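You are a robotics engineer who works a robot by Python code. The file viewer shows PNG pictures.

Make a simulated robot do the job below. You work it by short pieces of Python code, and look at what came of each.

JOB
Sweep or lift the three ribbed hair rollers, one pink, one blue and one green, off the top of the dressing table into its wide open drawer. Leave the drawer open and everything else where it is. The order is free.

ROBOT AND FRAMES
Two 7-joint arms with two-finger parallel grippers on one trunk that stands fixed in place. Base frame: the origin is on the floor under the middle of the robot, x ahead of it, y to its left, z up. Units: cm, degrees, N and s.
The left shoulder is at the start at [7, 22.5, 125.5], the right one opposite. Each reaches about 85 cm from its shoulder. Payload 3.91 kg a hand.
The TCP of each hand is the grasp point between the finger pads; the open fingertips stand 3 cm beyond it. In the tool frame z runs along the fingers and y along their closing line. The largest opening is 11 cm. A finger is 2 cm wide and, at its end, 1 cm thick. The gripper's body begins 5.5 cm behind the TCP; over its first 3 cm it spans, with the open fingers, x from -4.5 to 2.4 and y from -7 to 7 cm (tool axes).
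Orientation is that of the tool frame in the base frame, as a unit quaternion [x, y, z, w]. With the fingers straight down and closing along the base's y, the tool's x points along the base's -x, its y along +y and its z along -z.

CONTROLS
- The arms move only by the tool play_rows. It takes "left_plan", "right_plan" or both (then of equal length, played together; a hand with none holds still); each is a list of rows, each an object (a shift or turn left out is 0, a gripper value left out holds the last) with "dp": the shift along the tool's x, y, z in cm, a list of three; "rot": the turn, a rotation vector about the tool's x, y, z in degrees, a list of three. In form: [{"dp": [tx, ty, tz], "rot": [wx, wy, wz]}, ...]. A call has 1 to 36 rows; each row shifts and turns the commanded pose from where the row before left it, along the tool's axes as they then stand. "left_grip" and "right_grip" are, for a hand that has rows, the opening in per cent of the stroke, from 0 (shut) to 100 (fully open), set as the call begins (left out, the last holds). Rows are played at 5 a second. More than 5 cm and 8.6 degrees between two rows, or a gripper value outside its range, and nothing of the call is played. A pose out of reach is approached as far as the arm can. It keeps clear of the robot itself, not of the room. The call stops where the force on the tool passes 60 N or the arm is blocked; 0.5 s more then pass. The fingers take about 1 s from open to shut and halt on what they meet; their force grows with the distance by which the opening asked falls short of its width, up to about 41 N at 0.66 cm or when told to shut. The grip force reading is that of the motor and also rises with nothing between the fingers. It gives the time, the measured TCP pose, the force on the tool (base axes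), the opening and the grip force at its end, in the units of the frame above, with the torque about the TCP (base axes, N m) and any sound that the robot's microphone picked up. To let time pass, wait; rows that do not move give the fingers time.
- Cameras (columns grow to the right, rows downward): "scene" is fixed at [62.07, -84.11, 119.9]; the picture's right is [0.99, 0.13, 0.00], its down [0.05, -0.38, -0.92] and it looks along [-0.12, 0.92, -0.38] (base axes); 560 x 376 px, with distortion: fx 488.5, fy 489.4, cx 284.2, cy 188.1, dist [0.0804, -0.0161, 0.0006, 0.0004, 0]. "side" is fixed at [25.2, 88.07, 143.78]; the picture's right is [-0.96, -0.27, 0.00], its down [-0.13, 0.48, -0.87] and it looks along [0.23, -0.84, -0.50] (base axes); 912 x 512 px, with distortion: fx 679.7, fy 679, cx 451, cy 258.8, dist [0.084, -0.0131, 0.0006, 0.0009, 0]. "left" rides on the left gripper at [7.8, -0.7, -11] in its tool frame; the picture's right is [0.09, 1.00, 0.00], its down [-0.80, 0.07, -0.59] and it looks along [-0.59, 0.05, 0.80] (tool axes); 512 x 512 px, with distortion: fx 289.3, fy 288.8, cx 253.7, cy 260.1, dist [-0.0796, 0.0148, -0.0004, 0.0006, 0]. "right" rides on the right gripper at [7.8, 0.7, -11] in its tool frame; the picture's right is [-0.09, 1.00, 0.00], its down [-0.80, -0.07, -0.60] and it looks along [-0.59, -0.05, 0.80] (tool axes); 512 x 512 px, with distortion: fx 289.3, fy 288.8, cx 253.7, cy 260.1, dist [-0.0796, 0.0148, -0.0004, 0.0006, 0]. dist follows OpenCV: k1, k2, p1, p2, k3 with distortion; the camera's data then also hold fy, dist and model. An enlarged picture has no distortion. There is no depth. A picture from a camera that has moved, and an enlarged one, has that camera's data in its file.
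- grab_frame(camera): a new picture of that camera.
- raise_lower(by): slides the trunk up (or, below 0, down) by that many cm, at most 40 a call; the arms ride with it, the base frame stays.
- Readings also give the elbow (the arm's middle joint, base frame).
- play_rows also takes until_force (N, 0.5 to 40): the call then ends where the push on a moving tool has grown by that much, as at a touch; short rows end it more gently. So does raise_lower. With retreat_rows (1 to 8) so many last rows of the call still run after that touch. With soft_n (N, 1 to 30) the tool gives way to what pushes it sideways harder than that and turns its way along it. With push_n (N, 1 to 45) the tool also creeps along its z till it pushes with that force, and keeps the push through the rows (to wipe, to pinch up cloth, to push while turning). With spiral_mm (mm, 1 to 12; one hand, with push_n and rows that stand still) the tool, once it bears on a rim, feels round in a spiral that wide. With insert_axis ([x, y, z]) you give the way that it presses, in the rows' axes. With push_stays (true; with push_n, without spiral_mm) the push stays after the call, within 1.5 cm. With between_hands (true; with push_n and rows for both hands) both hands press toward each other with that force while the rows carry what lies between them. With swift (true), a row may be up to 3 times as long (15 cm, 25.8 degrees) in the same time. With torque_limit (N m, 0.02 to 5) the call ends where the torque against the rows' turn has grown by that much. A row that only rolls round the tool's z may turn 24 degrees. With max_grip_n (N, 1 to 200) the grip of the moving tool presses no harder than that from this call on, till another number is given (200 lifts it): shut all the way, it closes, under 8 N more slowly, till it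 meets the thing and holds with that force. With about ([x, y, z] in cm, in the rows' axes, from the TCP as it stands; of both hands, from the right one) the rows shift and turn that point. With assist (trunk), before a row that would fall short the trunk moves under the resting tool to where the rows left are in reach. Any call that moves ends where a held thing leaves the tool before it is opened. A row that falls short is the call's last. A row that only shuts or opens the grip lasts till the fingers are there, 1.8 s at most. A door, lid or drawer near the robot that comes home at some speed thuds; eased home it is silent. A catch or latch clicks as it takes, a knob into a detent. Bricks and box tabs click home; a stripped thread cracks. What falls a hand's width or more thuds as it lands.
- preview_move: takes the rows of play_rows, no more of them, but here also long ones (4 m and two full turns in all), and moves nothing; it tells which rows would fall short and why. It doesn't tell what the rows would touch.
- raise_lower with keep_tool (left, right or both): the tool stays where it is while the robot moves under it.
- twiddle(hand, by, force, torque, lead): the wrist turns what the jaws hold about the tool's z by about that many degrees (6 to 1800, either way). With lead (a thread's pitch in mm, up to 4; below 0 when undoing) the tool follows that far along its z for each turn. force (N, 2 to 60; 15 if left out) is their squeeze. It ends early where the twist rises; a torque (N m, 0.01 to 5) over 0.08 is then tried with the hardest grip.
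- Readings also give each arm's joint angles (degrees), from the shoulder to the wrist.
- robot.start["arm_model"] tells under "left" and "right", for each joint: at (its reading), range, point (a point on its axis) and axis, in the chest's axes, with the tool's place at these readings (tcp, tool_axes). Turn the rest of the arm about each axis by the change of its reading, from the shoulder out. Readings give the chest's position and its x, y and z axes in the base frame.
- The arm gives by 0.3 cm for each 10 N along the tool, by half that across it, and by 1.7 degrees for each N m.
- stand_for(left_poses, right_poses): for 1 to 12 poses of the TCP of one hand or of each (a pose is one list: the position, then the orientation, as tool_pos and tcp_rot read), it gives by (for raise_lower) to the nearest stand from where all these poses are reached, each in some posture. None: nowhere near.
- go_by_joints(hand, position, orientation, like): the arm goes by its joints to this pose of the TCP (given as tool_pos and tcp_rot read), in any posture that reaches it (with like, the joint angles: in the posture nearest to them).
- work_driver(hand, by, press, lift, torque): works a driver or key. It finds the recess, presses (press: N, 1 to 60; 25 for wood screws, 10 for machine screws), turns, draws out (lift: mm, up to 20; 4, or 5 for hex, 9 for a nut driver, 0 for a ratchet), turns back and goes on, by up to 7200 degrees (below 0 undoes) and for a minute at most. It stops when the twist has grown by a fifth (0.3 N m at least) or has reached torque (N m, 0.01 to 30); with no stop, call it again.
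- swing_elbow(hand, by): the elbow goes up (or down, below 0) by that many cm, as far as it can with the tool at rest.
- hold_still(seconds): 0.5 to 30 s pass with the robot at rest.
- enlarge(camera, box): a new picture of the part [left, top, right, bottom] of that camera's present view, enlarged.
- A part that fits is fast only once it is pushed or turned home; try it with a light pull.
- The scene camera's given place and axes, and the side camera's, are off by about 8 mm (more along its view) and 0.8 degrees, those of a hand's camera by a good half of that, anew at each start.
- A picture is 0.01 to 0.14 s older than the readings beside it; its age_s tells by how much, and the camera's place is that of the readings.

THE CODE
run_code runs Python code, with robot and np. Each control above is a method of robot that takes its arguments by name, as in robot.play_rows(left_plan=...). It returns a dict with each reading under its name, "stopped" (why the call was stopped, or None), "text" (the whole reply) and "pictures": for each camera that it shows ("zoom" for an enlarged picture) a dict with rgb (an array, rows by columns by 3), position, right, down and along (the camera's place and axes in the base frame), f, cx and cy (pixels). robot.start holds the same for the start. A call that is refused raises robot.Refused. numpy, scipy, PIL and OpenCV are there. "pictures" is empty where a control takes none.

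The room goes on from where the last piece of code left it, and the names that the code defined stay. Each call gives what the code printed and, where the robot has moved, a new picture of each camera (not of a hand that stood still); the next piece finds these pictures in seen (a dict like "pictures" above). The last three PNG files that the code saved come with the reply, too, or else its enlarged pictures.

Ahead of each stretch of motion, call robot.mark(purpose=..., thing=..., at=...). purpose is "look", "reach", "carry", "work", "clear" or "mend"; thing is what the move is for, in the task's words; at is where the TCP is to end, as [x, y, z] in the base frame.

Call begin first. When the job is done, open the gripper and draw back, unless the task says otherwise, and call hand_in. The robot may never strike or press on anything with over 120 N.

Request:
begin()

```text
The code runs in /workdir/runs/start0.
time_s: 0.0
left_tool_pos: [55.58, 15.23, 104.91]
left_tcp_rot: [0.0, 1.0, 0.0, 0.001]
left_force: [0.0, -0.3, 0.1]
left_moment: [-0.01, 0.01, 0.0]
left_finger_gap: 11.02
left_grip_force: 0.2
left_joint angles: [108.4, 26.8, -107.7, 79.9, -83.7, 17.6, 141.6]
left_elbow: [33.41, 34.45, 133.61]
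right_tool_pos: [45.94, -27.79, 110.71]
right_tcp_rot: [0.0, 1.0, 0.0, -0.001]
right_force: [-0.2, 0.7, -0.1]
right_moment: [-0.01, 0.04, 0.03]
right_finger_gap: 11.04
right_grip_force: 0.0
right_joint angles: [-28.9, 140.0, 30.1, 110.9, -63.2, 35.2, 145.5]
right_elbow: [20.04, -40.86, 145.13]
trunk travel left (down, up): [-75.0, 19.0]
chest position: [0.56, 0.01, 125.38]
chest axes: [[1.0, -0.0002, -0.0044], [0.0002, 1.0, 0.0005], [0.0044, -0.0005, 1.0]]
at 0 s; pictures: scene, right, left, side
```

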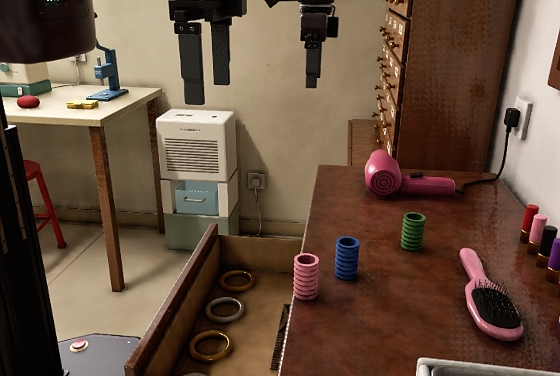

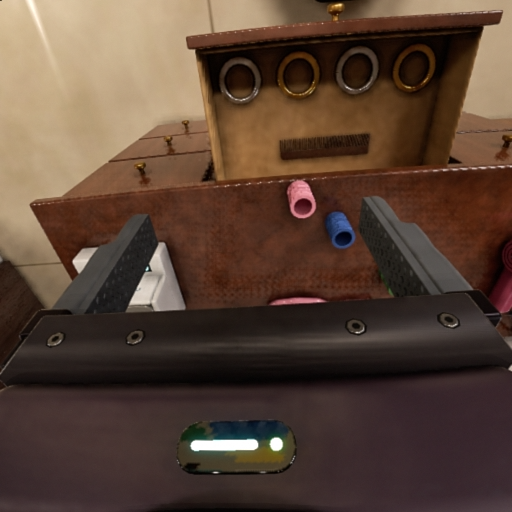

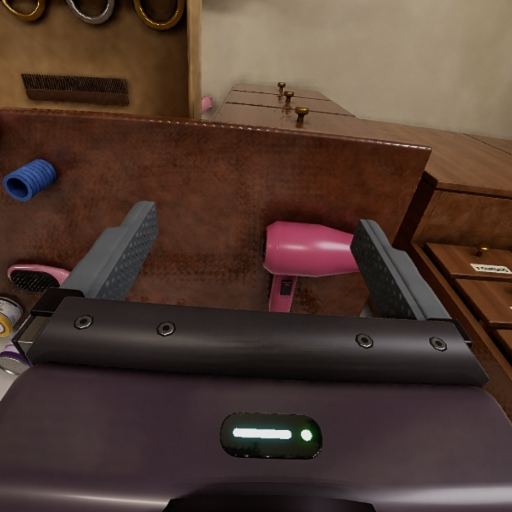

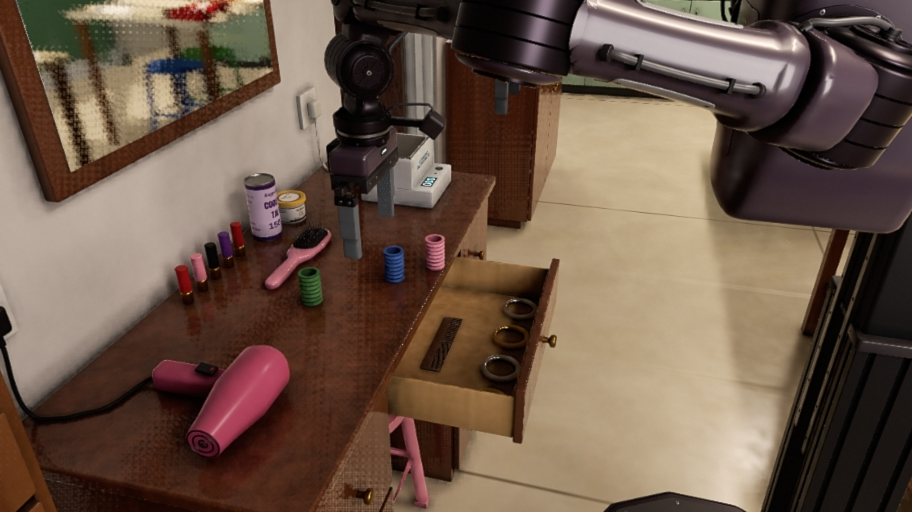

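```python
from PIL import Image
import cv2
S=robot.start
print(S.keys())
for k,p in S['pictures'].items():
    print(k,{a:b for a,b in p.items() if a!='rgb'})
z1=robot.enlarge(camera='scene',box=[270,190,450,320])
z2=robot.enlarge(camera='side',box=[280,215,480,335])
z3=robot.enlarge(camera='right',box=[250,150,410,310])
for z in (z1,z2,z3):
    p=z['pictures']['zoom']; print(p['rgb'].shape,{a:b for a,b in p.items() if a!='rgb'})
```

```text
dict_keys(['stopped', 'text', 'time_s', 'left_tool_pos', 'left_tcp_rot', 'left_force', 'left_moment', 'left_finger_gap', 'left_grip_force', 'left_joint angles', 'left_elbow', 'right_tool_pos', 'right_tcp_rot', 'right_force', 'right_moment', 'right_finger_gap', 'right_grip_force', 'right_joint angles', 'right_elbow', 'trunk travel left (down, up)', 'chest position', 'chest axes', 'pictures', 'arm_model'])
scene {'position': array([ 62.07, -84.11, 119.9 ]), 'right': array([0.992 , 0.1262, 0.    ]), 'down': array([ 0.0483, -0.3795, -0.9239]), 'along': array([-0.1166,  0.9165, -0.3826]), 'f': 488.5, 'cx': 284.2, 'cy': 188.1, 'fy': 489.4, 'dist': array([ 0.0804, -0.0161,  0.0006,  0.0004,  0.    ]), 'model': 'radial', 'age_s': 0.093}
right {'position': array([ 38.01, -26.77, 121.66]), 'right': array([0.089 , 0.996 , 0.0015]), 'down': array([ 0.8013, -0.0726,  0.5939]), 'along': array([ 0.5916, -0.0516, -0.8046]), 'f': 289.3, 'cx': 253.7, 'cy': 260.1, 'fy': 288.8, 'dist': array([-0.0796,  0.0148, -0.0004,  0.0006,  0.    ]), 'model': 'radial', 'age_s': 0.075}
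left {'position': array([ 47.61,  14.42, 115.99]), 'right': array([-0.0867,  0.9963,  0.0022]), 'down': array([0.8014, 0.0684, 0.5941]), 'along': array([ 0.5918,  0.0533, -0.8044]), 'f': 289.3, 'cx': 253.7, 'cy': 260.1, 'fy': 288.8, 'dist': array([-0.0796,  0.0148, -0.0004,  0.0006,  0.    ]), 'model': 'radial', 'age_s': 0.062}
side {'position': array([ 25.2 ,  88.07, 143.78]), 'right': array([-0.964 , -0.2661,  0.    ]), 'down': array([-0.1327,  0.4808, -0.8667]), 'along': array([ 0.2306, -0.8355, -0.4988]), 'f': 679.7, 'cx': 451.0, 'cy': 258.8, 'fy': 679.0, 'dist': array([ 0.084 , -0.0131,  0.0006,  0.0009,  0.    ]), 'model': 'radial', 'age_s': 0.086}
(375, 560, 3) {'position': array([ 62.07, -84.11, 119.9 ]), 'right': array([0.992 , 0.1262, 0.    ]), 'down': array([ 0.0483, -0.3795, -0.9239]), 'along': array([-0.1166,  0.9165, -0.3826]), 'f': 1421.2, 'cx': 61.5, 'cy': -5.4, 'age_s': 0.093}
(514, 912, 3) {'position': array([ 25.2 ,  88.07, 143.78]), 'right': array([-0.964 , -0.2661,  0.    ]), 'down': array([-0.1327,  0.4808, -0.8667]), 'along': array([ 0.2306, -0.8355, -0.4988]), 'f': 2911.3, 'cx': 758.2, 'cy': 187.6, 'age_s': 0.086}
(512, 512, 3) {'position': array([ 38.01, -26.77, 121.66]), 'right': array([0.089 , 0.996 , 0.0015]), 'down': array([ 0.8013, -0.0726,  0.5939]), 'along': array([ 0.5916, -0.0516, -0.8046]), 'f': 896.0, 'cx': 11.7, 'cy': 352.9, 'age_s': 0.075}
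at 0 s; pictures: 002_zoom.png, 003_zoom.png, 004_zoom.png
```

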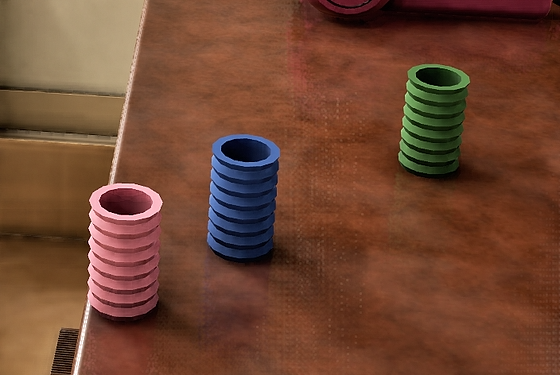

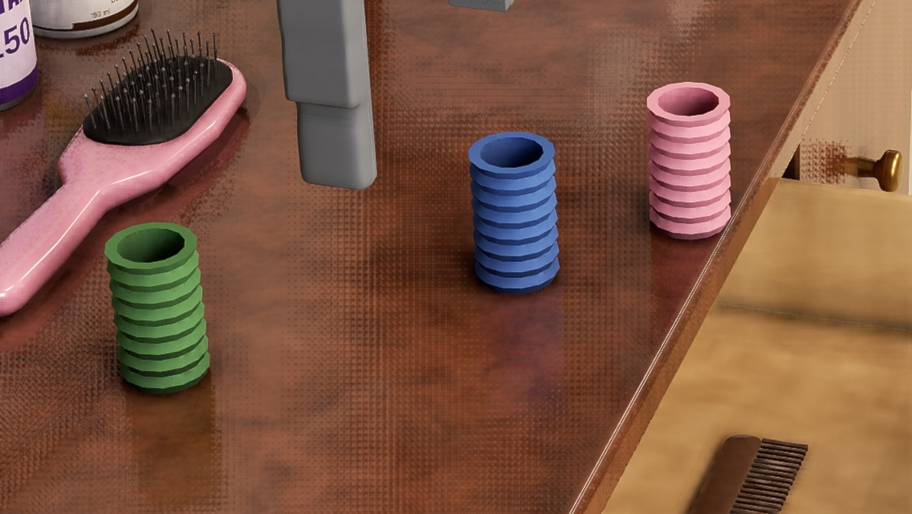

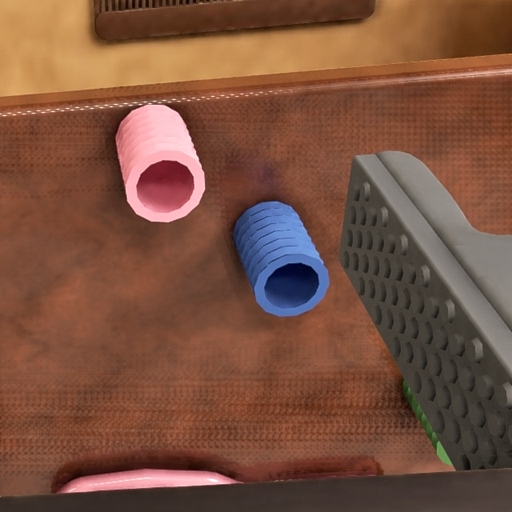

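```python
def ray(p,u,v):
    if 'dist' in p and p.get('dist') is not None:
        K=np.array([[p['f'],0,p['cx']],[0,p.get('fy',p['f']),p['cy']],[0,0,1]])
        x,y=cv2.undistortPoints(np.array([[[u,v]]],float),K,np.array(p['dist'],float))[0,0]
    else:
        x=(u-p['cx'])/p['f']; y=(v-p['cy'])/p['f']
    d=p['right']*x+p['down']*y+p['along']
    return np.array(p['position'],float),d/np.linalg.norm(d)
def tri(rs):
    A=np.zeros((3,3));b=np.zeros(3)
    for o,d in rs:
        M=np.eye(3)-np.outer(d,d);A+=M;b+=M@o
    X=np.linalg.solve(A,b)
    return X,[round(float(np.linalg.norm(np.cross(X-o,d))),2) for o,d in rs]
def onz(p,u,v,z):
    o,d=ray(p,u,v); return o+d*(z-o[2])/d[2]
def proj(p,X):
    q=np.array(X,float)-p['position']; c=np.array([q@p['right'],q@p['down'],q@p['along']])
    if 'dist' in p:
        K=np.array([[p['f'],0,p['cx']],[0,p.get('fy',p['f']),p['cy']],[0,0,1]])
        return cv2.projectPoints(c[None],np.zeros(3),np.zeros(3),K,np.array(p['dist'],float))[0][0,0]
    return np.array([p['cx']+p['f']*c[0]/c[2],p['cy']+p['f']*c[1]/c[2]])
a,b,c=[z['pictures']['zoom'] for z in (z1,z2,z3)]
P0=S['pictures']
z4=robot.enlarge(camera='left',box=[0,130,100,230]); d=z4['pictures']['zoom']
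np.set_printoptions(precision=2,suppress=True)
print('pink',tri([ray(a,125.5,201),ray(b,689,101),ray(c,165,186)]))
print('blue',tri([ray(a,246,150),ray(b,512,152.5),ray(c,291,285),ray(P0['left'],17,187)]))
print('green',tri([ray(a,438,76),ray(b,151.5,244)]))
print('pink 2',tri([ray(a,125.5,201),ray(b,689,101)]))
print('blue 2',tri([ray(a,246,150),ray(b,512,152.5)]))
print('blue hands',tri([ray(c,291,285),ray(P0['left'],17,187)]))
z5=robot.enlarge(camera='side',box=[370,240,590,450])
z6=robot.enlarge(camera='right',box=[180,0,510,220])
z7=robot.enlarge(camera='scene',box=[110,210,330,376])
```

```text
pink (array([ 57.83, -21.07,  82.46]), [0.49, 0.68, 0.2])
blue (array([ 63.8 , -14.56,  82.36]), [0.41, 0.74, 0.06, 0.39])
green (array([75.53, -3.34, 82.35]), [0.6, 0.6])
pink 2 (array([ 57.92, -21.09,  82.51]), [0.58, 0.58])
blue 2 (array([ 63.96, -14.59,  82.42]), [0.57, 0.57])
blue hands (array([ 63.58, -14.55,  82.41]), [0.22, 0.22])
at 0 s; pictures: 006_zoom.png, 007_zoom.png, 008_zoom.png
```

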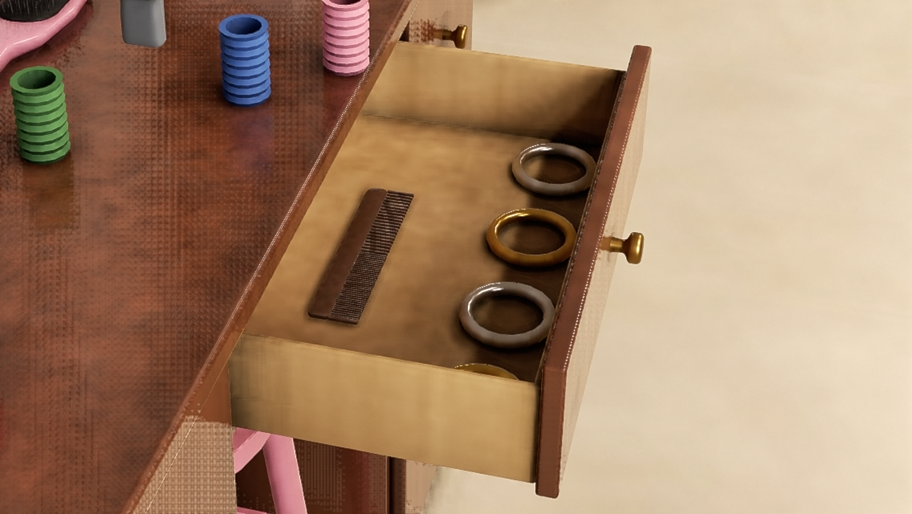

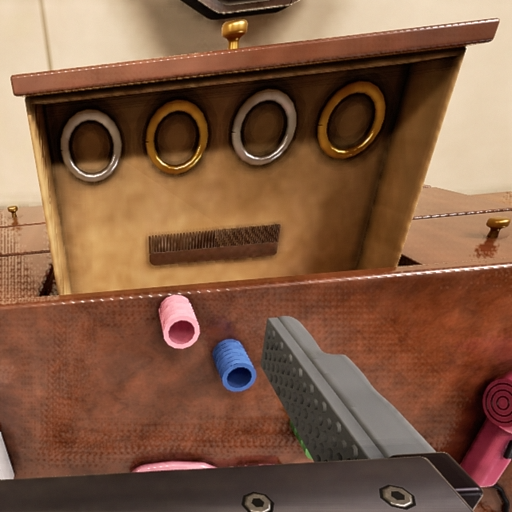

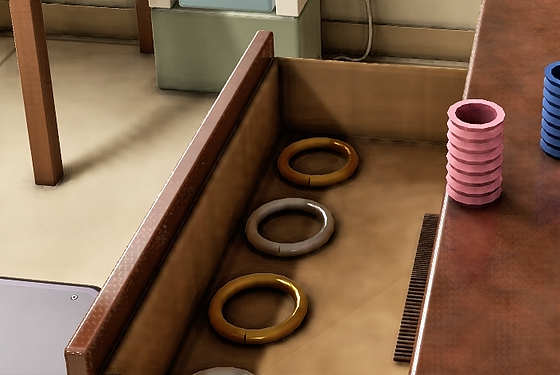

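```python
e,f,g=[z['pictures']['zoom'] for z in (z5,z6,z7)]
print('ring1',tri([ray(e,554,168),ray(f,91,146)]))
print('ring2',tri([ray(e,532,236),ray(f,177,137),ray(g,258,307)]))
print('ring3',tri([ray(e,507,314),ray(f,264,127),ray(g,290,226)]))
print('ring4',tri([ray(f,351,120),ray(g,317,161)]))
print('comb teeth -y',tri([ray(e,414,194),ray(f,149,236),ray(g,393,360)]))
print('comb teeth +y',tri([ray(e,358,323),ray(f,280,224),ray(g,425,213),ray(P0['left'],128,79)]))
print('comb back +y',tri([ray(e,308,315),ray(f,277,254),ray(P0['left'],129,105)]))
print('front top -y',tri([ray(e,634,45),ray(f,13,94),ray(g,84,353)]))
print('front top +y',tri([ray(e,542,366),ray(f,493,40),ray(g,273,32)]))
print('drawer side +y, front',tri([ray(e,536,385),ray(f,464,47),ray(g,275,57)]))
# roller size
for nm,p,l,r,X in (('pink',a,(89,201),(162,201),[57.8,-21.07,82.4]),('blue',a,(211,150),(281,150),[63.8,-14.56,82.4]),('green',a,(407,76),(470,76),[75.5,-3.3,82.4]),('pinkR',c,(125,186),(205,186),[57.8,-21.07,82.4]),('blueR',c,(254,285),(328,285),[63.8,-14.56,82.4])):
    dep=(np.array(X)-p['position'])@p['along']; print(nm,(r[0]-l[0])/p['f']*dep)
for z in (75,75.5,76,76.5,77):
    print(z,proj(a,[57.8,-21.07,z])-proj(a,[57.8,-21.07,82.4])+[125.5,201],proj(b,[63.8,-14.56,z])-proj(b,[63.8,-14.56,82.4])+[512,152.5])
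for z in (76,):
    print('edge',onz(f,60,301,z),onz(f,500,269,z),onz(P0['left'],10,112,z),onz(P0['left'],428,149,z))
    print('brush',onz(P0['scene'],465,250,77.5),onz(P0['scene'],470,290,77.5),onz(P0['side'],268,286,77.5))
    print('green views',onz(a,438,76,82.4),onz(b,151.5,244,82.4))
    print('blue views',onz(a,246,150,82.4),onz(b,512,152.5,82.4),onz(c,291,285,82.4))
    print('pink views',onz(a,125.5,201,82.4),onz(b,689,101,82.4),onz(c,165,186,82.4))
print(S['arm_model'])
```

```text
ring1 (array([ 42.16, -29.37,  64.01]), [0.58, 0.58])
ring2 (array([ 41.89, -19.43,  63.9 ]), [0.8, 0.35, 0.58])
ring3 (array([41.83, -9.35, 63.83]), [0.79, 0.38, 0.57])
ring4 (array([41.54,  1.  , 63.2 ]), [0.27, 0.27])
comb teeth -y (array([ 52.63, -23.05,  63.47]), [0.75, 0.23, 0.66])
comb teeth +y (array([52.51, -5.5 , 63.39]), [0.74, 0.06, 0.55, 0.4])
comb back +y (array([56.46, -5.36, 63.81]), [0.52, 0.13, 0.4])
front top -y (array([ 36.62, -35.82,  73.47]), [0.93, 0.35, 0.62])
front top +y (array([36.64,  6.84, 73.41]), [0.7, 0.46, 0.56])
drawer side +y, front (array([36.93,  6.08, 71.14]), [0.83, 0.5, 0.54])
pink 3.730208672952435
blue 3.8363249296369264
green 3.8496815374331548
pinkR 3.839485714285714
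blueR 3.8169401517857136
75 [122.77 322.05] [518.59 298.14]
75.5 [122.95 314.16] [518.15 288.56]
76 [123.13 306.23] [517.72 278.94]
76.5 [123.31 298.26] [517.28 269.29]
77 [123.49 290.24] [516.84 259.6 ]
edge [ 55.62 -34.27  76.  ] [56.34 15.01 76.  ] [ 55.66 -16.93  76.  ] [55.95 39.39 76.  ]
brush [83.54 -6.18 77.5 ] [ 81.72 -18.45  77.5 ] [85.29 -4.54 77.5 ]
green views [74.9  -4.19 82.4 ] [76.26 -3.68 82.4 ]
blue views [ 63.42 -14.99  82.4 ] [ 64.63 -14.84  82.4 ] [ 63.84 -14.55  82.4 ]
pink views [ 57.36 -21.19  82.4 ] [ 58.61 -21.38  82.4 ] [ 57.64 -21.09  82.4 ]
{'left': {'at': [108.41, 26.75, -107.71, 79.92, -83.74, 17.56, 141.6], 'range': [[-66.0, 170.0], [-23.0, 147.0], [-147.0, 147.0], [2.0, 144.0], [-84.0, 84.0], [-115.0, 115.0], [-172.0, 172.0]], 'point': [[6.45, 15.57, 0.04], [6.45, 22.57, 0.04], [14.06, 26.62, 2.61], [32.84, 34.38, 8.3], [52.68, 13.93, 6.11], [54.51, 15.33, -1.02], [54.55, 15.33, -6.52]], 'axis': [[0.0, -1.0, 0.0005], [-0.3199, 0.0005, 0.9474], [-0.846, -0.4503, -0.2854], [0.1751, 0.2711, -0.9465], [-0.7448, -0.5922, -0.3074], [-0.621, 0.7838, -0.0055], [-0.0081, 0.0006, 1.0]], 'slides': [False, False, False, False, False, False, False], 'tcp': [54.66, 15.32, -20.02], 'tool_axes': [[-1.0, 0.0003, -0.0081], [0.0003, 1.0, -0.0006], [0.0081, -0.0006, -1.0]]}, 'right': {'at': [-28.91, 139.99, 30.15, 110.9, -63.22, 35.16, 145.5], 'range': [[-66.0, 170.0], [-23.0, 147.0], [-147.0, 147.0], [2.0, 144.0], [-84.0, 84.0], [-115.0, 115.0], [-172.0, 172.0]], 'point': [[6.45, -15.43, 0.06], [6.45, -22.43, 0.06], [9.75, -28.22, 6.11], [19.29, -40.94, 19.97], [41.22, -25.09, 10.79], [44.83, -27.54, 4.69], [44.87, -27.54, -0.81]], 'axis': [[0.0, -1.0, 0.0005], [-0.8775, 0.0003, 0.4796], [0.3673, -0.6426, 0.6724], [-0.1741, 0.6627, 0.7284], [0.6691, -0.4631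, 0.5813], [0.5665, 0.824, 0.0043], [0.0079, -0.0001, -1.0]], 'slides': [False, False, False, False, False, False, False], 'tcp': [44.98, -27.54, -14.31], 'tool_axes': [[-1.0, 0.0002, -0.0079], [0.0002, 1.0, -0.0001], [0.0079, -0.0001, -1.0]]}}
at 0 s; pictures: none, as the robot has not moved
```

```python
from scipy.spatial.transform import Rotation as R
R0=R.from_quat([0,1,0,0])
def ori(tilt=0,yaw=0):
    return R.from_euler('z',yaw,degrees=True)*R.from_euler('y',-tilt,degrees=True)*R0
def pose(p,r): return [float(x) for x in p]+[float(x) for x in r.as_quat()]
print(ori(20,0).as_matrix())
def sf(**k):
    try:
        r=robot.stand_for(**k); return r['text']
    except robot.Refused as ex: return 'refused '+str(ex)
print('pink',sf(right_poses=[pose([57.8,-21.1,81.5],ori())]))
print('blue',sf(right_poses=[pose([63.8,-14.6,81.5],ori())]))
print('drawer',sf(right_poses=[pose([49.2,-21,68.5],ori()),pose([49.2,-12,68.5],ori())]))
for t in (10,15,20,25,30):
    print(t,'R',sf(right_poses=[pose([75,-3.7,82],ori(t,15))]),'| L',sf(left_poses=[pose([75,-3.5,82],ori(t,-20))]))
z8=robot.enlarge(camera='side',box=[300,60,480,270])
z9=robot.enlarge(camera='scene',box=[140,0,360,120])
print('ring edges',onz(f,92,182,63.7),onz(f,177,174,63.7),onz(f,262,165,63.7),onz(f,343,159,63.7))
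print('comb',onz(f,149,236,63.3),onz(f,280,224,63.3))
```

```text
[[-0.94  0.    0.34]
 [ 0.    1.    0.  ]
 [-0.34  0.   -0.94]]
pink by: -10.0
blue by: -20.0
drawer by: -10.0
10 R by: None | L by: None
15 R by: None | L by: None
20 R by: None | L by: None
25 R by: -30.0 | L by: None
30 R by: -20.0 | L by: None
ring edges [ 45.39 -29.77  63.7 ] [ 45.46 -19.18  63.7 ] [45.42 -8.81 63.7 ] [45.66  0.92 63.7 ]
comb [ 52.54 -22.86  63.3 ] [52.58 -5.43 63.3 ]
at 0 s; pictures: scene, side, 022_zoom.png, 023_zoom.png
```

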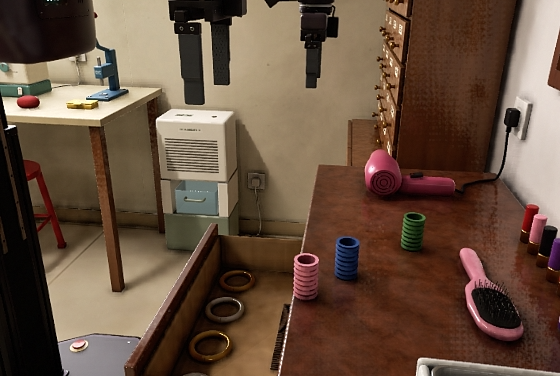

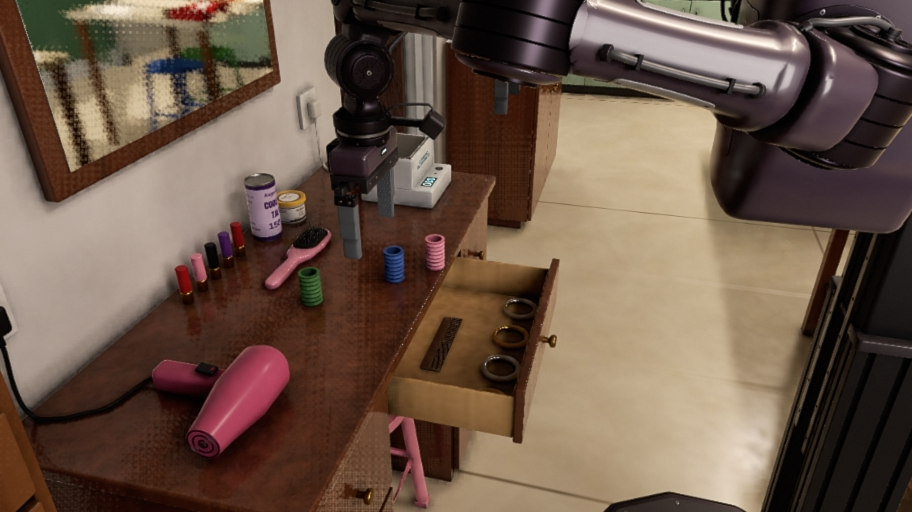

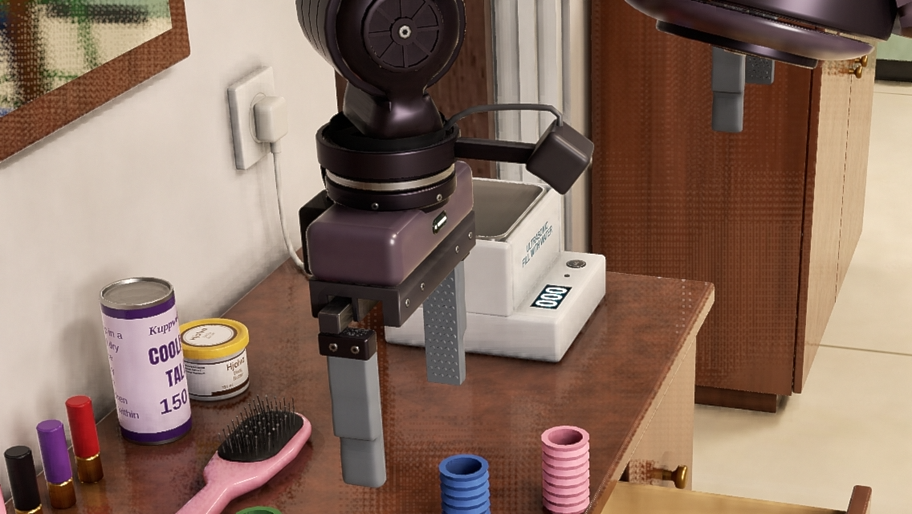

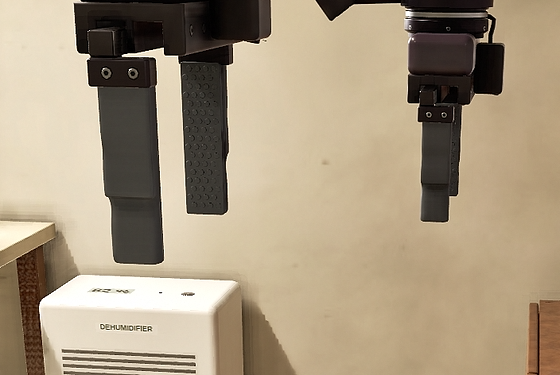

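```python
from scipy.spatial.transform import Slerp
last=S
def show(r):
    global last
    last=r
    for k in ('stopped','time_s','right_tool_pos','right_tcp_rot','right_force','right_finger_gap','right_grip_force','right_joint angles','right_elbow','left_tool_pos','left_elbow','chest position'):
        print(k,r.get(k))
    for l in r['text'].splitlines():
        if 'sound' in l.lower() or 'short' in l.lower(): print('!!',l)
def cur(): return np.array(last['right_tool_pos'],float),R.from_quat(last['right_tcp_rot'])
def path(ctrl,r1=None,step=2.6,rad=3.0,p0=None,r0=None,rspan=(0,1),nmin=3):
    """rounded polyline from the present pose through ctrl, eased; returns poses"""
    if p0 is None: p0,r0=cur()
    if r1 is None: r1=r0
    W=[np.array(p0,float)]+[np.array(c,float) for c in ctrl]
    pts=[W[0]]
    for i in range(1,len(W)-1):
        u=W[i-1]-W[i]; v=W[i+1]-W[i]
        ra=min(rad,np.linalg.norm(u)*(0.9 if i==1 else 0.5)); rb=min(rad,np.linalg.norm(v)*(0.9 if i==len(W)-2 else 0.5))
        A=W[i]+u/np.linalg.norm(u)*ra; B=W[i]+v/np.linalg.norm(v)*rb
        for t in np.linspace(0,1,15): pts.append((1-t)**2*A+2*t*(1-t)*W[i]+t*t*B)
    pts.append(W[-1]); pts=np.array(pts)
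    s=np.r_[0,np.cumsum(np.linalg.norm(np.diff(pts,axis=0),axis=1)+1e-9)]
    ang=np.degrees((r0.inv()*r1).magnitude())
    n=int(max(nmin,np.ceil(s[-1]/step),np.ceil(ang/5/(rspan[1]-rspan[0]))))
    t=np.arange(1,n+1)/n; e_=0.4*t+0.6*(3*t*t-2*t**3)
    sl=Slerp([0,1],R.concatenate([r0,r1]))
    return [(np.array([np.interp(x*s[-1],s,pts[:,k]) for k in range(3)]),sl(float(np.clip((x-rspan[0])/(rspan[1]-rspan[0]),0,1)))) for x in e_]
def rows(ps,p0=None,r0=None):
    if p0 is None: p0,r0=cur()
    out=[]
    for p,r in ps:
        out.append({'dp':[float(x) for x in r0.inv().apply(p-p0)],'rot':[float(x) for x in (r0.inv()*r).as_rotvec(degrees=True)]})
        p0,r0=p,r
    return out
robot.mark(purpose='reach',thing='pink hair roller',at=[57.7,-21.1,81.5])
r=robot.raise_lower(by=-23,keep_tool='left'); show(r); print(r['text'])
```

```text
stopped None
time_s 3.9
right_tool_pos [45.92, -27.58, 87.78]
right_tcp_rot [0.0, 1.0, 0.0, -0.001]
right_force [0.2, 0.2, 0.1]
right_finger_gap 11.04
right_grip_force 0.0
right_joint angles [-29.0, 140.2, 30.2, 110.6, -63.1, 35.4, 145.5]
right_elbow [19.75, -40.93, 122.48]
left_tool_pos [55.67, 15.16, 105.15]
left_elbow [25.83, 22.62, 125.97]
chest position [0.42, -0.1, 102.63]
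time_s: 3.9
left_tool_pos: [55.67, 15.16, 105.15]
left_tcp_rot: [0.0, 1.0, 0.0, 0.0]
left_force: [-0.1, -0.3, -0.3]
left_moment: [0.03, 0.0, -0.01]
left_finger_gap: 11.02
left_grip_force: 0.0
left_joint angles: [144.6, 2.3, -145.7, 62.4, -84.4, 69.2, 123.9]
left_elbow: [25.83, 22.62, 125.97]
right_tool_pos: [45.92, -27.58, 87.78]
right_tcp_rot: [0.0, 1.0, 0.0, -0.001]
right_force: [0.2, 0.2, 0.1]
right_moment: [-0.01, 0.0, 0.03]
right_finger_gap: 11.04
right_grip_force: 0.0
right_joint angles: [-29.0, 140.2, 30.2, 110.6, -63.1, 35.4, 145.5]
right_elbow: [19.75, -40.93, 122.48]
trunk travel left (down, up): [-52.0, 42.0]
chest position: [0.42, -0.1, 102.63]
chest axes: [[1.0, 0.0, -0.0042], [0.0, 1.0, 0.001], [0.0042, -0.001, 1.0]]
at 4 s; pictures: scene, right, side
```

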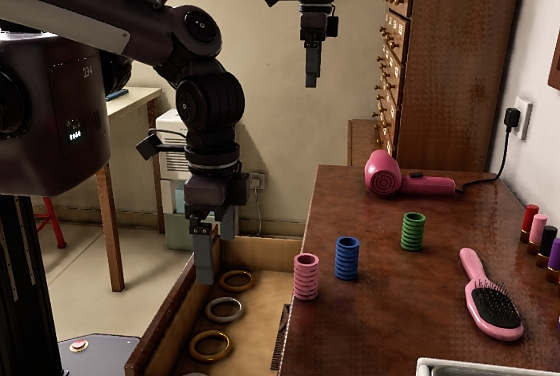

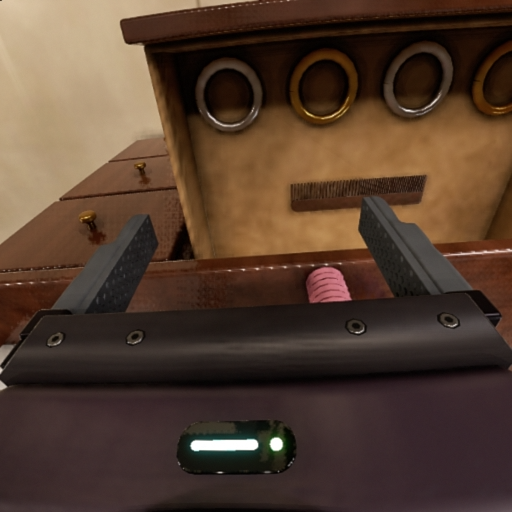

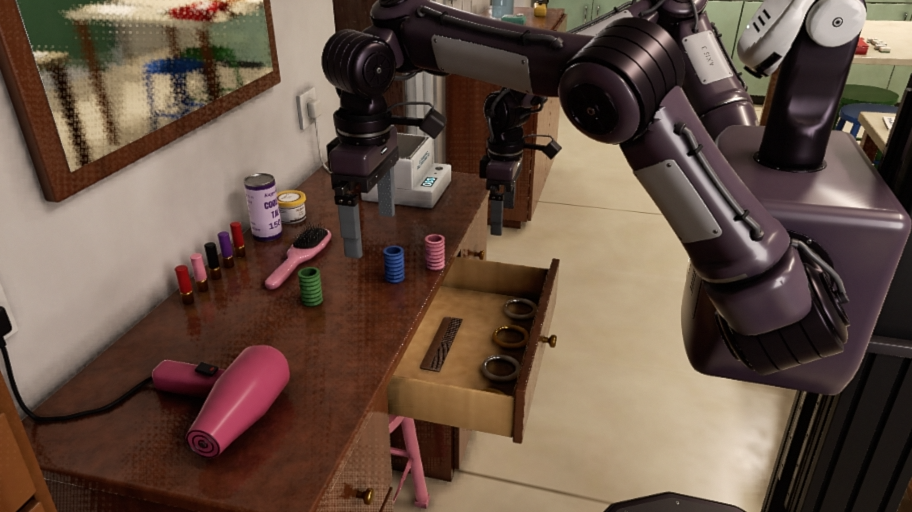

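```python
P1=seen
h=robot.enlarge(camera='right',box=[270,150,440,320])['pictures']['zoom']
i_=robot.enlarge(camera='scene',box=[110,110,350,310])['pictures']['zoom']
j_=robot.enlarge(camera='side',box=[430,110,600,260])['pictures']['zoom']
pr=P1['right']
print('ring1',tri([ray(pr,229,94),ray(f,91,146),ray(e,554,168)]))
print('ring2',tri([ray(pr,324,86),ray(f,177,137),ray(g,258,307),ray(e,532,236)]))
print('comb',tri([ray(pr,291,184),ray(f,149,236),ray(g,393,360),ray(e,414,194)]))
print('front',tri([ray(pr,126,43),ray(f,13,94),ray(g,84,353),ray(e,634,45)]))
print('edge',onz(pr,200,270,76),onz(pr,480,254,76))
print('pink base pred',proj(h,[57.7-1.9,-21.1,76.3]),proj(h,[57.7,-23,76.3]),proj(h,[57.7,-19.2,76.3]))
```

```text
ring1 (array([ 41.88, -29.52,  63.9 ]), [0.6, 0.31, 0.88])
ring2 (array([ 41.76, -19.45,  63.86]), [0.38, 0.27, 0.45, 0.93])
comb (array([ 52.57, -23.1 ,  63.41]), [0.26, 0.24, 0.57, 0.83])
front (array([ 36.52, -35.82,  73.48]), [0.29, 0.25, 0.52, 1.03])
edge [ 55.45 -33.72  76.  ] [56.02 -5.44 76.  ]
pink base pred [164.97 347.78] [107.62 394.03] [216.12 386.59]
at 4 s; pictures: 027_zoom.png, 028_zoom.png, 029_zoom.png
```

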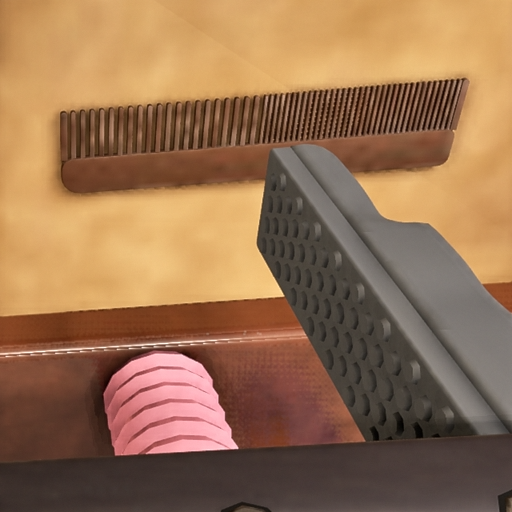

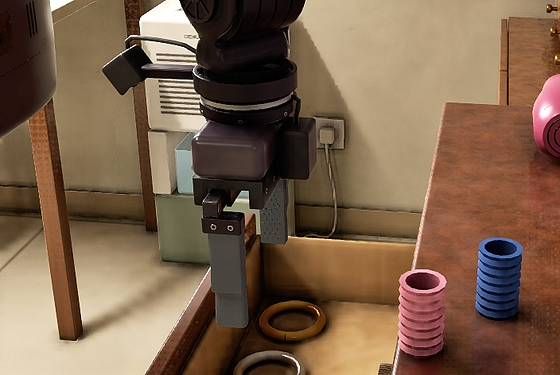

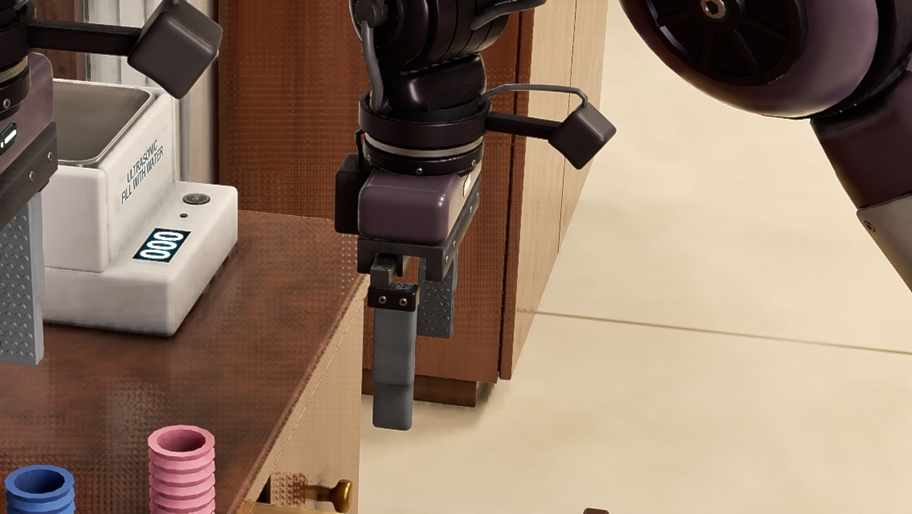

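```python
print(proj(i_,[45.92,-34.1,84.78]),proj(j_,[45.92,-21.06,84.78]))
pl=rows(path([[57.7,-21.1,88.0],[57.7,-21.1,81.3]],ori(),step=2.2,rad=3.5))
print(len(pl),robot.preview_move(right_plan=pl)['text'])
r=robot.play_rows(right_plan=pl,right_grip=64); show(r)
```

```text
[234.25 338.41] [405.95 433.48]
9 right hand would fall short: row 5, 6 (row 5: joint 2, 5 at its end (1 is at the shoulder); short by 0.5 cm and 0.0 degrees; another posture of the arm reaches the last pose; with assist the robot looks for a place from which the rows are in reach)
stopped None
time_s 6.0
right_tool_pos [54.99, -22.61, 87.83]
right_tcp_rot [-0.001, 1.0, 0.002, 0.002]
right_force [0.2, -0.1, 0.2]
right_finger_gap 7.01
right_grip_force 0.0
right_joint angles [-57.4, 146.4, 60.7, 83.4, -83.0, 27.4, 134.5]
right_elbow [29.59, -37.75, 115.54]
left_tool_pos [55.63, 15.27, 105.02]
left_elbow [26.04, 22.42, 126.12]
chest position [0.43, -0.09, 102.51]
!! right hand out of reach, approached as far as the arm can: row 5 (row 5: joint 2, 5 at its end (1 is at the shoulder); short by 0.5 cm and 0.0 degrees)
at 6 s; pictures: scene, right, side
```

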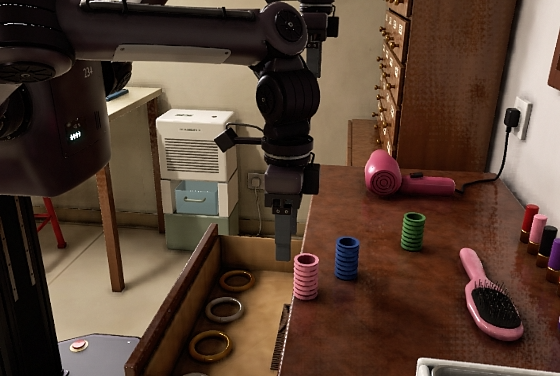

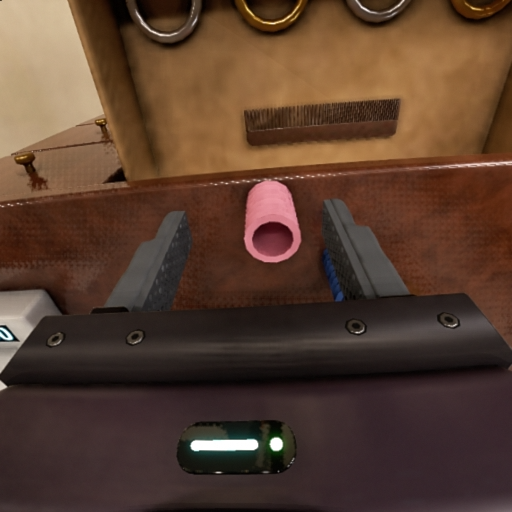

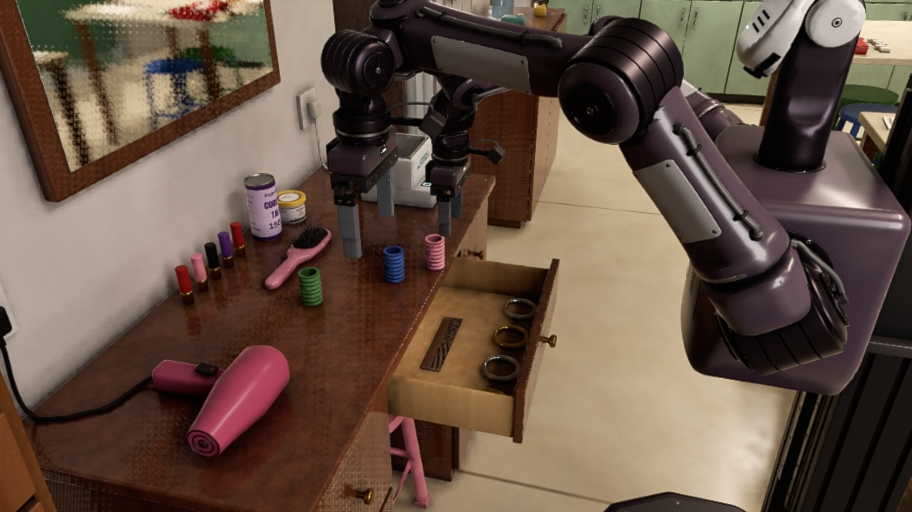

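```python
from scipy.optimize import least_squares
M=S['arm_model']['right']
AT=np.array(M['at']);RG=np.array(M['range']);PT=np.array(M['point']);AX=np.array(M['axis']);AX/=np.linalg.norm(AX,axis=1)[:,None]
def fk(q,chest=None):
    if chest is None: chest=np.array(last['chest position'])
    Rm=np.eye(3);t=np.zeros(3);pts=[]
    for k in range(7):
        pts.append(Rm@PT[k]+t)
        Rk=R.from_rotvec(AX[k]*np.radians(q[k]-AT[k])).as_matrix()
        t=t+Rm@(PT[k]-Rk@PT[k]);Rm=Rm@Rk
    C=np.array(last['chest axes']).T
    return C@(Rm@np.array(M['tcp'])+t)+chest,R.from_matrix(C@Rm@np.array(M['tool_axes']).T),[C@p+chest for p in pts]
def ik(p,r,q0,chest=None,w=0.002):
    def res(q):
        a_,b_,_=fk(q,chest); return np.r_[a_-p,(b_*r.inv()).as_rotvec(degrees=True)*0.3,w*(q-q0)]
    s=least_squares(res,np.clip(q0,RG[:,0]+1.1,RG[:,1]-1.1),bounds=(RG[:,0]+1,RG[:,1]-1))
    return s.x,np.linalg.norm(s.fun[:6])
q=np.array(last['right_joint angles']); print(fk(q)[0],fk(q)[2][3])
T={'pink_up':([57.7,-21.1,86],ori()),'pink':([57.7,-21.1,81.3],ori()),'dr1':([49.1,-24,68.3],ori()),'blue_up':([63.8,-14.6,87],ori()),'blue':([63.8,-14.6,81.3],ori()),'green':([74.8,-3.9,82.4],ori(27,15)),'dr3':([50,-2.5,69.4],ori(25,10))}
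rng=np.random.default_rng(0)
for n_,(p,r_) in T.items():
    x,er=ik(np.array(p),r_,q); print(n_,'near',x.round(),round(er,2),fk(x)[2][3])
    sols=[]
    for k in range(14):
        x,er=ik(np.array(p),r_,rng.uniform(RG[:,0],RG[:,1]),w=0.0005)
        if er<0.05: sols.append((x,fk(x)[2][3]))
    for x,el in sorted(sols,key=lambda s:-s[1][2]): print('    ',x.round(),el.round())
print('pink now',onz(seen['right'],272.5,240,82.4),tri([ray(seen['right'],272.5,240),ray(c,165,186),ray(a,125.5,201),ray(b,689,101)]))
```

```text
[ 54.42 -22.55  88.12] [ 29.26 -37.68 115.68]
pink_up near [-65. 146.  68.  79. -82.  21. 133.] 1.52 [ 30.67 -37.77 112.79]
     [ 131.   18. -146.   80.  -56.   45.  146.] [ 30. -31. 120.]
     [ 131.  -22.  146.   80.   59.   43. -141.] [ 29. -13. 120.]
pink near [-65. 146.  59.  83. -72.  22. 138.] 1.69 [ 30.72 -37.87 112.52]
     [ 126.   19. -146.   81.  -53.   40.  148.] [ 31. -31. 118.]
     [ 108.   29. -111.   72.  -83.   18.  131.] [ 33. -36. 110.]
     [ 108.   29. -111.   72.  -83.   18.  131.] [ 33. -36. 110.]
dr1 near [-65. 146.  37.  98. -50.  15. 150.] 0.0 [ 30.65 -38.39 111.85]
     [-65. 146.  37.  98. -50.  15. 150.] [ 31. -38. 112.]
     [  93.   46. -109.   94.  -73.    1.  138.] [ 29. -43. 103.]
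     [  87.   47. -101.   93.  -77.   -3.  136.] [ 29. -43. 101.]
     [ 79.  47. -89.  92. -83.  -8. 134.] [ 28. -43.  98.]
     [ 79.  47. -89.  92. -83.  -8. 134.] [ 28. -43.  98.]
     [ 79.  47. -89.  92. -83.  -8. 134.] [ 28. -43.  98.]
blue_up near [-65. 146.  68.  81. -68.  19. 140.] 6.3 [ 30.67 -37.76 112.8 ]
     [ 120.    2. -146.   54.  -61.   56.  141.] [ 34. -22. 116.]
     [ 120.    2. -146.   54.  -61.   56.  141.] [ 34. -22. 116.]
     [ 120.    2. -146.   54.  -61.   56.  141.] [ 34. -22. 116.]
     [ 112.    3. -129.   41.  -83.   43.  123.] [ 35. -22. 113.]
blue near [-65. 146.  59.  84. -57.  19. 144.] 6.6 [ 30.72 -37.88 112.51]
     [ 104.    6. -118.   41.  -83.   29.  123.] [ 36. -24. 109.]
     [ 104.    6. -118.   41.  -83.   29.  123.] [ 36. -24. 109.]
     [ 104.    6. -118.   41.  -83.   29.  123.] [ 36. -24. 109.]
     [ 104.    6. -118.   41.  -83.   29.  123.] [ 36. -24. 109.]
green near [-65. 146.  54.  89. -26.   1. 133.] 11.84 [ 30.73 -37.96 112.36]
     [ 104.   -5. -132.   36.  -48.   27.  132.] [ 36. -18. 108.]
     [ 93. -22.  88.  12.  67.  -5. -94.] [ 35. -13. 104.]
     [ 78.  -3. -30.  27. -59. -58.  65.] [ 36. -20.  98.]
     [ 66. -22.   1.  38.  44. -74. -43.] [ 33. -11.  93.]
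     [ 63.  -9. -10.  44. -30. -79.  30.] [ 34. -18.  91.]
     [ 61. -11.  -8.  47. -17. -81.  17.] [ 34. -17.  90.]
     [ 60. -15.  -8.  48.   9. -82.  -8.] [ 33. -15.  90.]
     [ 60. -13.  -8.  48.  -3. -82.   3.] [ 33. -16.  90.]
dr3 near [-65. 146.  45. 118. -29. -15. 152.] 7.46 [ 30.73 -38.13 112.08]
     [  95.   20. -113.  102.  -60.  -23.  160.] [ 36. -31. 105.]
     [ 73.  24. -86.  99. -76. -37. 148.] [ 34. -33.  95.]
     [ 27.   5. -54.  97.  83. -97. -37.] [ 21. -24.  76.]
     [ 20.   5. -48. 102.  56. -93. -18.] [ 18. -24.  75.]
     [ 14.   5. -39. 106.  23. -92.   7.] [ 16. -24.  74.]
     [ 13.   5. -38. 106.  17. -92.  11.] [ 15. -24.  74.]
     [ 12.  -0. -24. 105. -37. -92.  51.] [ 15. -22.  74.]
pink now [ 57.54 -21.27  82.4 ] (array([ 57.78, -21.14,  82.41]), [0.25, 0.14, 0.43, 0.75])
at 6 s; pictures: none, as the robot has not moved
```

```python
def tcp(G,r_,back=1.5): return np.array(G,float)-back*r_.apply([0,0,1])
def prev(wps,hand='right'):
    p0=np.array(last[hand+'_tool_pos']);r0=R.from_quat(last[hand+'_tcp_rot'])
    try: return robot.preview_move(**{hand+'_plan':rows(wps,p0,r0)})['text']
    except robot.Refused as ex: return 'refused '+str(ex)
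PK=np.array([57.65,-21.2,0]);BL=np.array([63.7,-14.65,0]);GR=np.array([75.4,-3.7,0]);Z=np.array([0,0,1.])
for t,y in ((0,0),(6,0),(10,0),(10,15),(14,15)):
    o=ori(t,y)
    print('pink',t,y,prev([(tcp(PK+84*Z,o),o),(tcp(PK+80.5*Z,o),o),(tcp(PK+83*Z,o),o),(tcp([49.2,-25,83],o),o),(tcp([49.2,-25,67.5],o),o)]))
for t,y in ((15,30),(20,20),(20,35),(24,25),(24,35),(28,30)):
    o=ori(t,y)
    print('blue',t,y,prev([(tcp([56,-20,85],o),o),(tcp(BL+84*Z-[2,1,0],o),o),(tcp(BL+80.6*Z,o),o),(tcp(BL+83*Z,o),o),(tcp([49.3,-15,83],o),o),(tcp([49.3,-15,67.6],o),o)]))
F=R.from_euler('z',180,degrees=True)
for t in (30,33,36,40):
    o=ori(t,-21)
    print('green L',t,sf(left_poses=[pose(tcp(GR+80.8*Z,o),o)]),sf(left_poses=[pose(tcp(GR+80.8*Z,o),o*F)]))
    print('   ',prev([(tcp([66,0,90],o),o),(tcp(GR+80.8*Z,o),o),(tcp(GR+83*Z,o),o),(tcp([50,-3,83],o),o),(tcp([50,-3,67.8],o),o)],'left'))
```

```text
pink 0 0 right hand would fall short: row 1, 2, 3 (row 1: joint 2, 5 at its end (1 is at the shoulder); short by 3.0 cm and 1.0 degrees; another posture of the arm reaches the last pose; with assist the robot looks for a place from which the rows are in reach)
pink 6 0 every row is in reach
pink 10 0 every row is in reach
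pink 10 15 every row is in reach
pink 14 15 every row is in reach
blue 15 30 right hand would fall short: row 2, 3, 4 (row 2: joint 1, 2 at its end (1 is at the shoulder); short by 1.3 cm and 0.0 degrees; another posture of the arm reaches the last pose; with assist the robot looks for a place from which the rows are in reach)
blue 20 20 right hand would fall short: row 3, 4 (row 3: joint 1, 2 at its end (1 is at the shoulder); short by 3.2 cm and 0.0 degrees; another posture of the arm reaches the last pose; with assist the robot looks for a place from which the rows are in reach)
blue 20 35 right hand would fall short: row 3, 4 (row 3: joint 1, 2 at its end (1 is at the shoulder); short by 1.9 cm and 0.0 degrees; another posture of the arm reaches the last pose; with assist the robot looks for a place from which the rows are in reach)
blue 24 25 right hand would fall short: row 3 (row 3: joint 1, 2 at its end (1 is at the shoulder); short by 0.4 cm and 0.0 degrees; another posture of the arm reaches the last pose; with assist the robot looks for a place from which the rows are in reach)
blue 24 35 every row is in reach
blue 28 30 every row is in reach
green L 30 by: None by: None
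    every row is in reach
green L 33 by: 0.0 by: 0.0
    every row is in reach
green L 36 by: 0.0 by: 0.0
    every row is in reach
green L 40 by: 0.0 by: 0.0
    every row is in reach
at 6 s; pictures: scene, side
```

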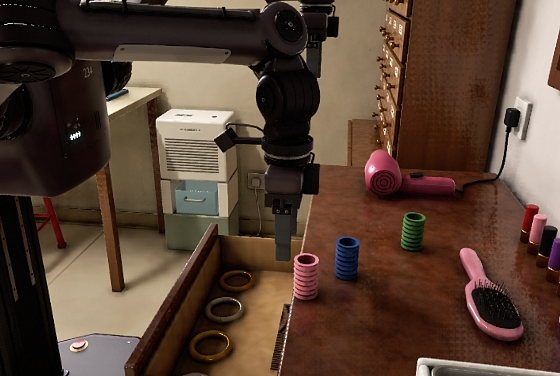

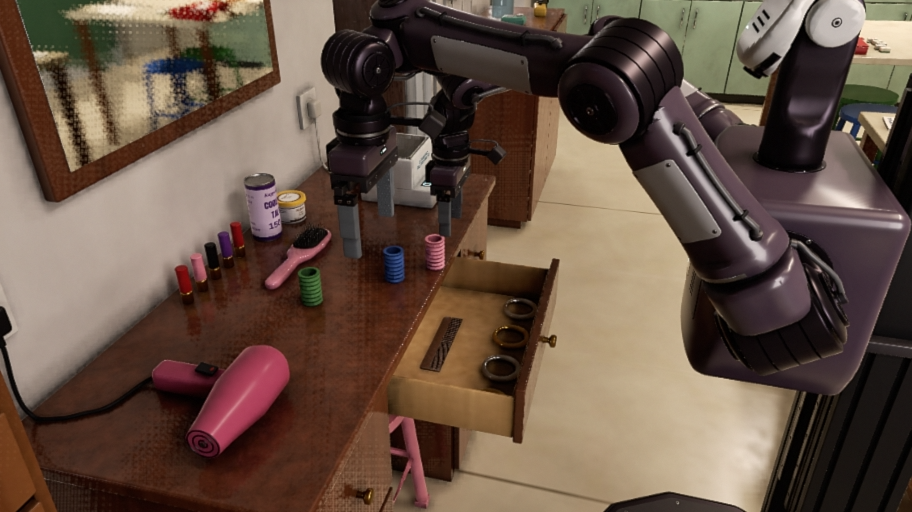

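```python
def go(ps,hand='right',**k):
    p0=np.array(last[hand+'_tool_pos']);r0=R.from_quat(last[hand+'_tcp_rot'])
    pl=rows(ps,p0,r0)
    t=robot.preview_move(**{hand+'_plan':pl})['text']
    if 'every row is in reach' not in t: raise RuntimeError(t)
    r=robot.play_rows(**{hand+'_plan':pl},**k); show(r); return r
op=ori(10,0)
Gp=tcp(PK+80.3*Z,op); print(Gp)
robot.mark(purpose='reach',thing='pink hair roller',at=[float(x) for x in Gp])
r=go(path([[56.6,-21.2,86.0],Gp],op,step=1.5,rad=2,rspan=(0,0.6)))
```

```text
[ 57.39 -21.2   81.78]
stopped None
time_s 8.0
right_tool_pos [57.29, -21.28, 81.88]
right_tcp_rot [0.002, 0.996, -0.001, 0.088]
right_force [0.1, 0.2, 1.1]
right_finger_gap 7.01
right_grip_force 0.1
right_joint angles [-59.3, 145.4, 54.6, 90.9, -66.3, 16.1, 144.8]
right_elbow [29.59, -38.12, 114.69]
left_tool_pos [55.65, 15.28, 105.01]
left_elbow [25.8, 22.66, 125.88]
chest position [0.55, -0.18, 102.48]
at 8 s; pictures: scene, right, side
```

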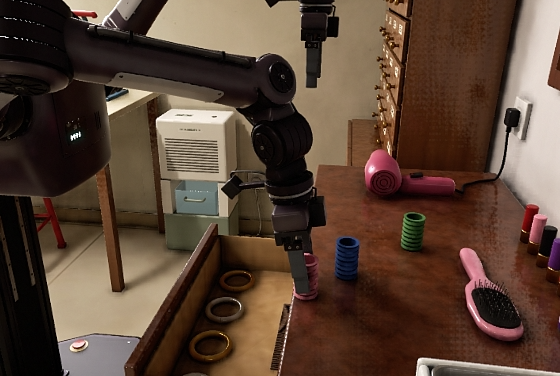

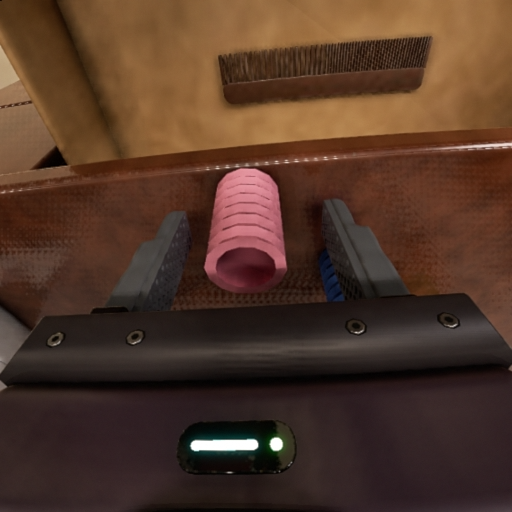

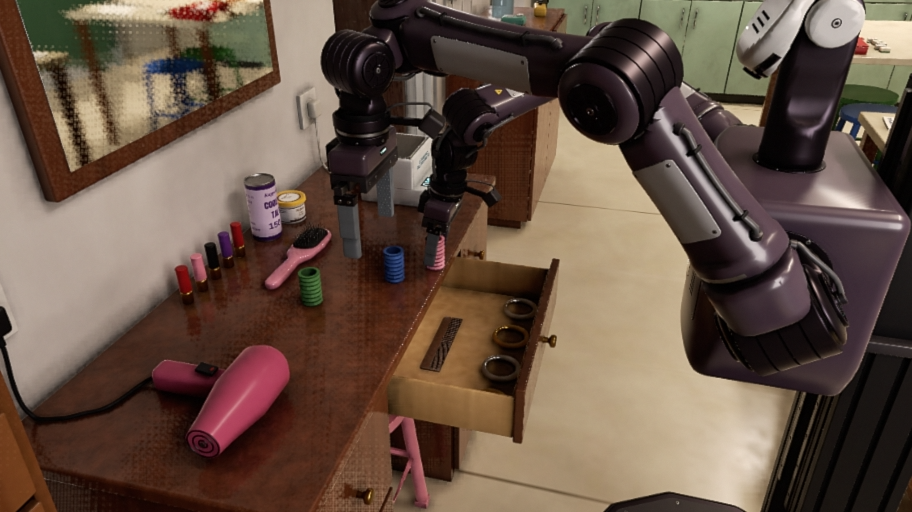

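```python
print(onz(seen['right'],245.5,267,82.4))
r=robot.play_rows(right_plan=[{'dp':[0,0,0]}],right_grip=0,max_grip_n=10); show(r)
```

```text
[ 57.39 -21.46  82.4 ]
stopped None
time_s 11.0
right_tool_pos [57.34, -21.28, 81.86]
right_tcp_rot [0.002, 0.996, -0.001, 0.088]
right_force [0.1, -0.5, -1.5]
right_finger_gap 3.68
right_grip_force 10.5
right_joint angles [-59.3, 145.6, 54.5, 90.6, -66.3, 16.4, 144.6]
right_elbow [29.57, -38.06, 114.35]
left_tool_pos [55.65, 15.27, 105.01]
left_elbow [25.8, 22.66, 125.88]
chest position [0.55, -0.18, 102.48]
at 11 s; pictures: scene, right, side
```

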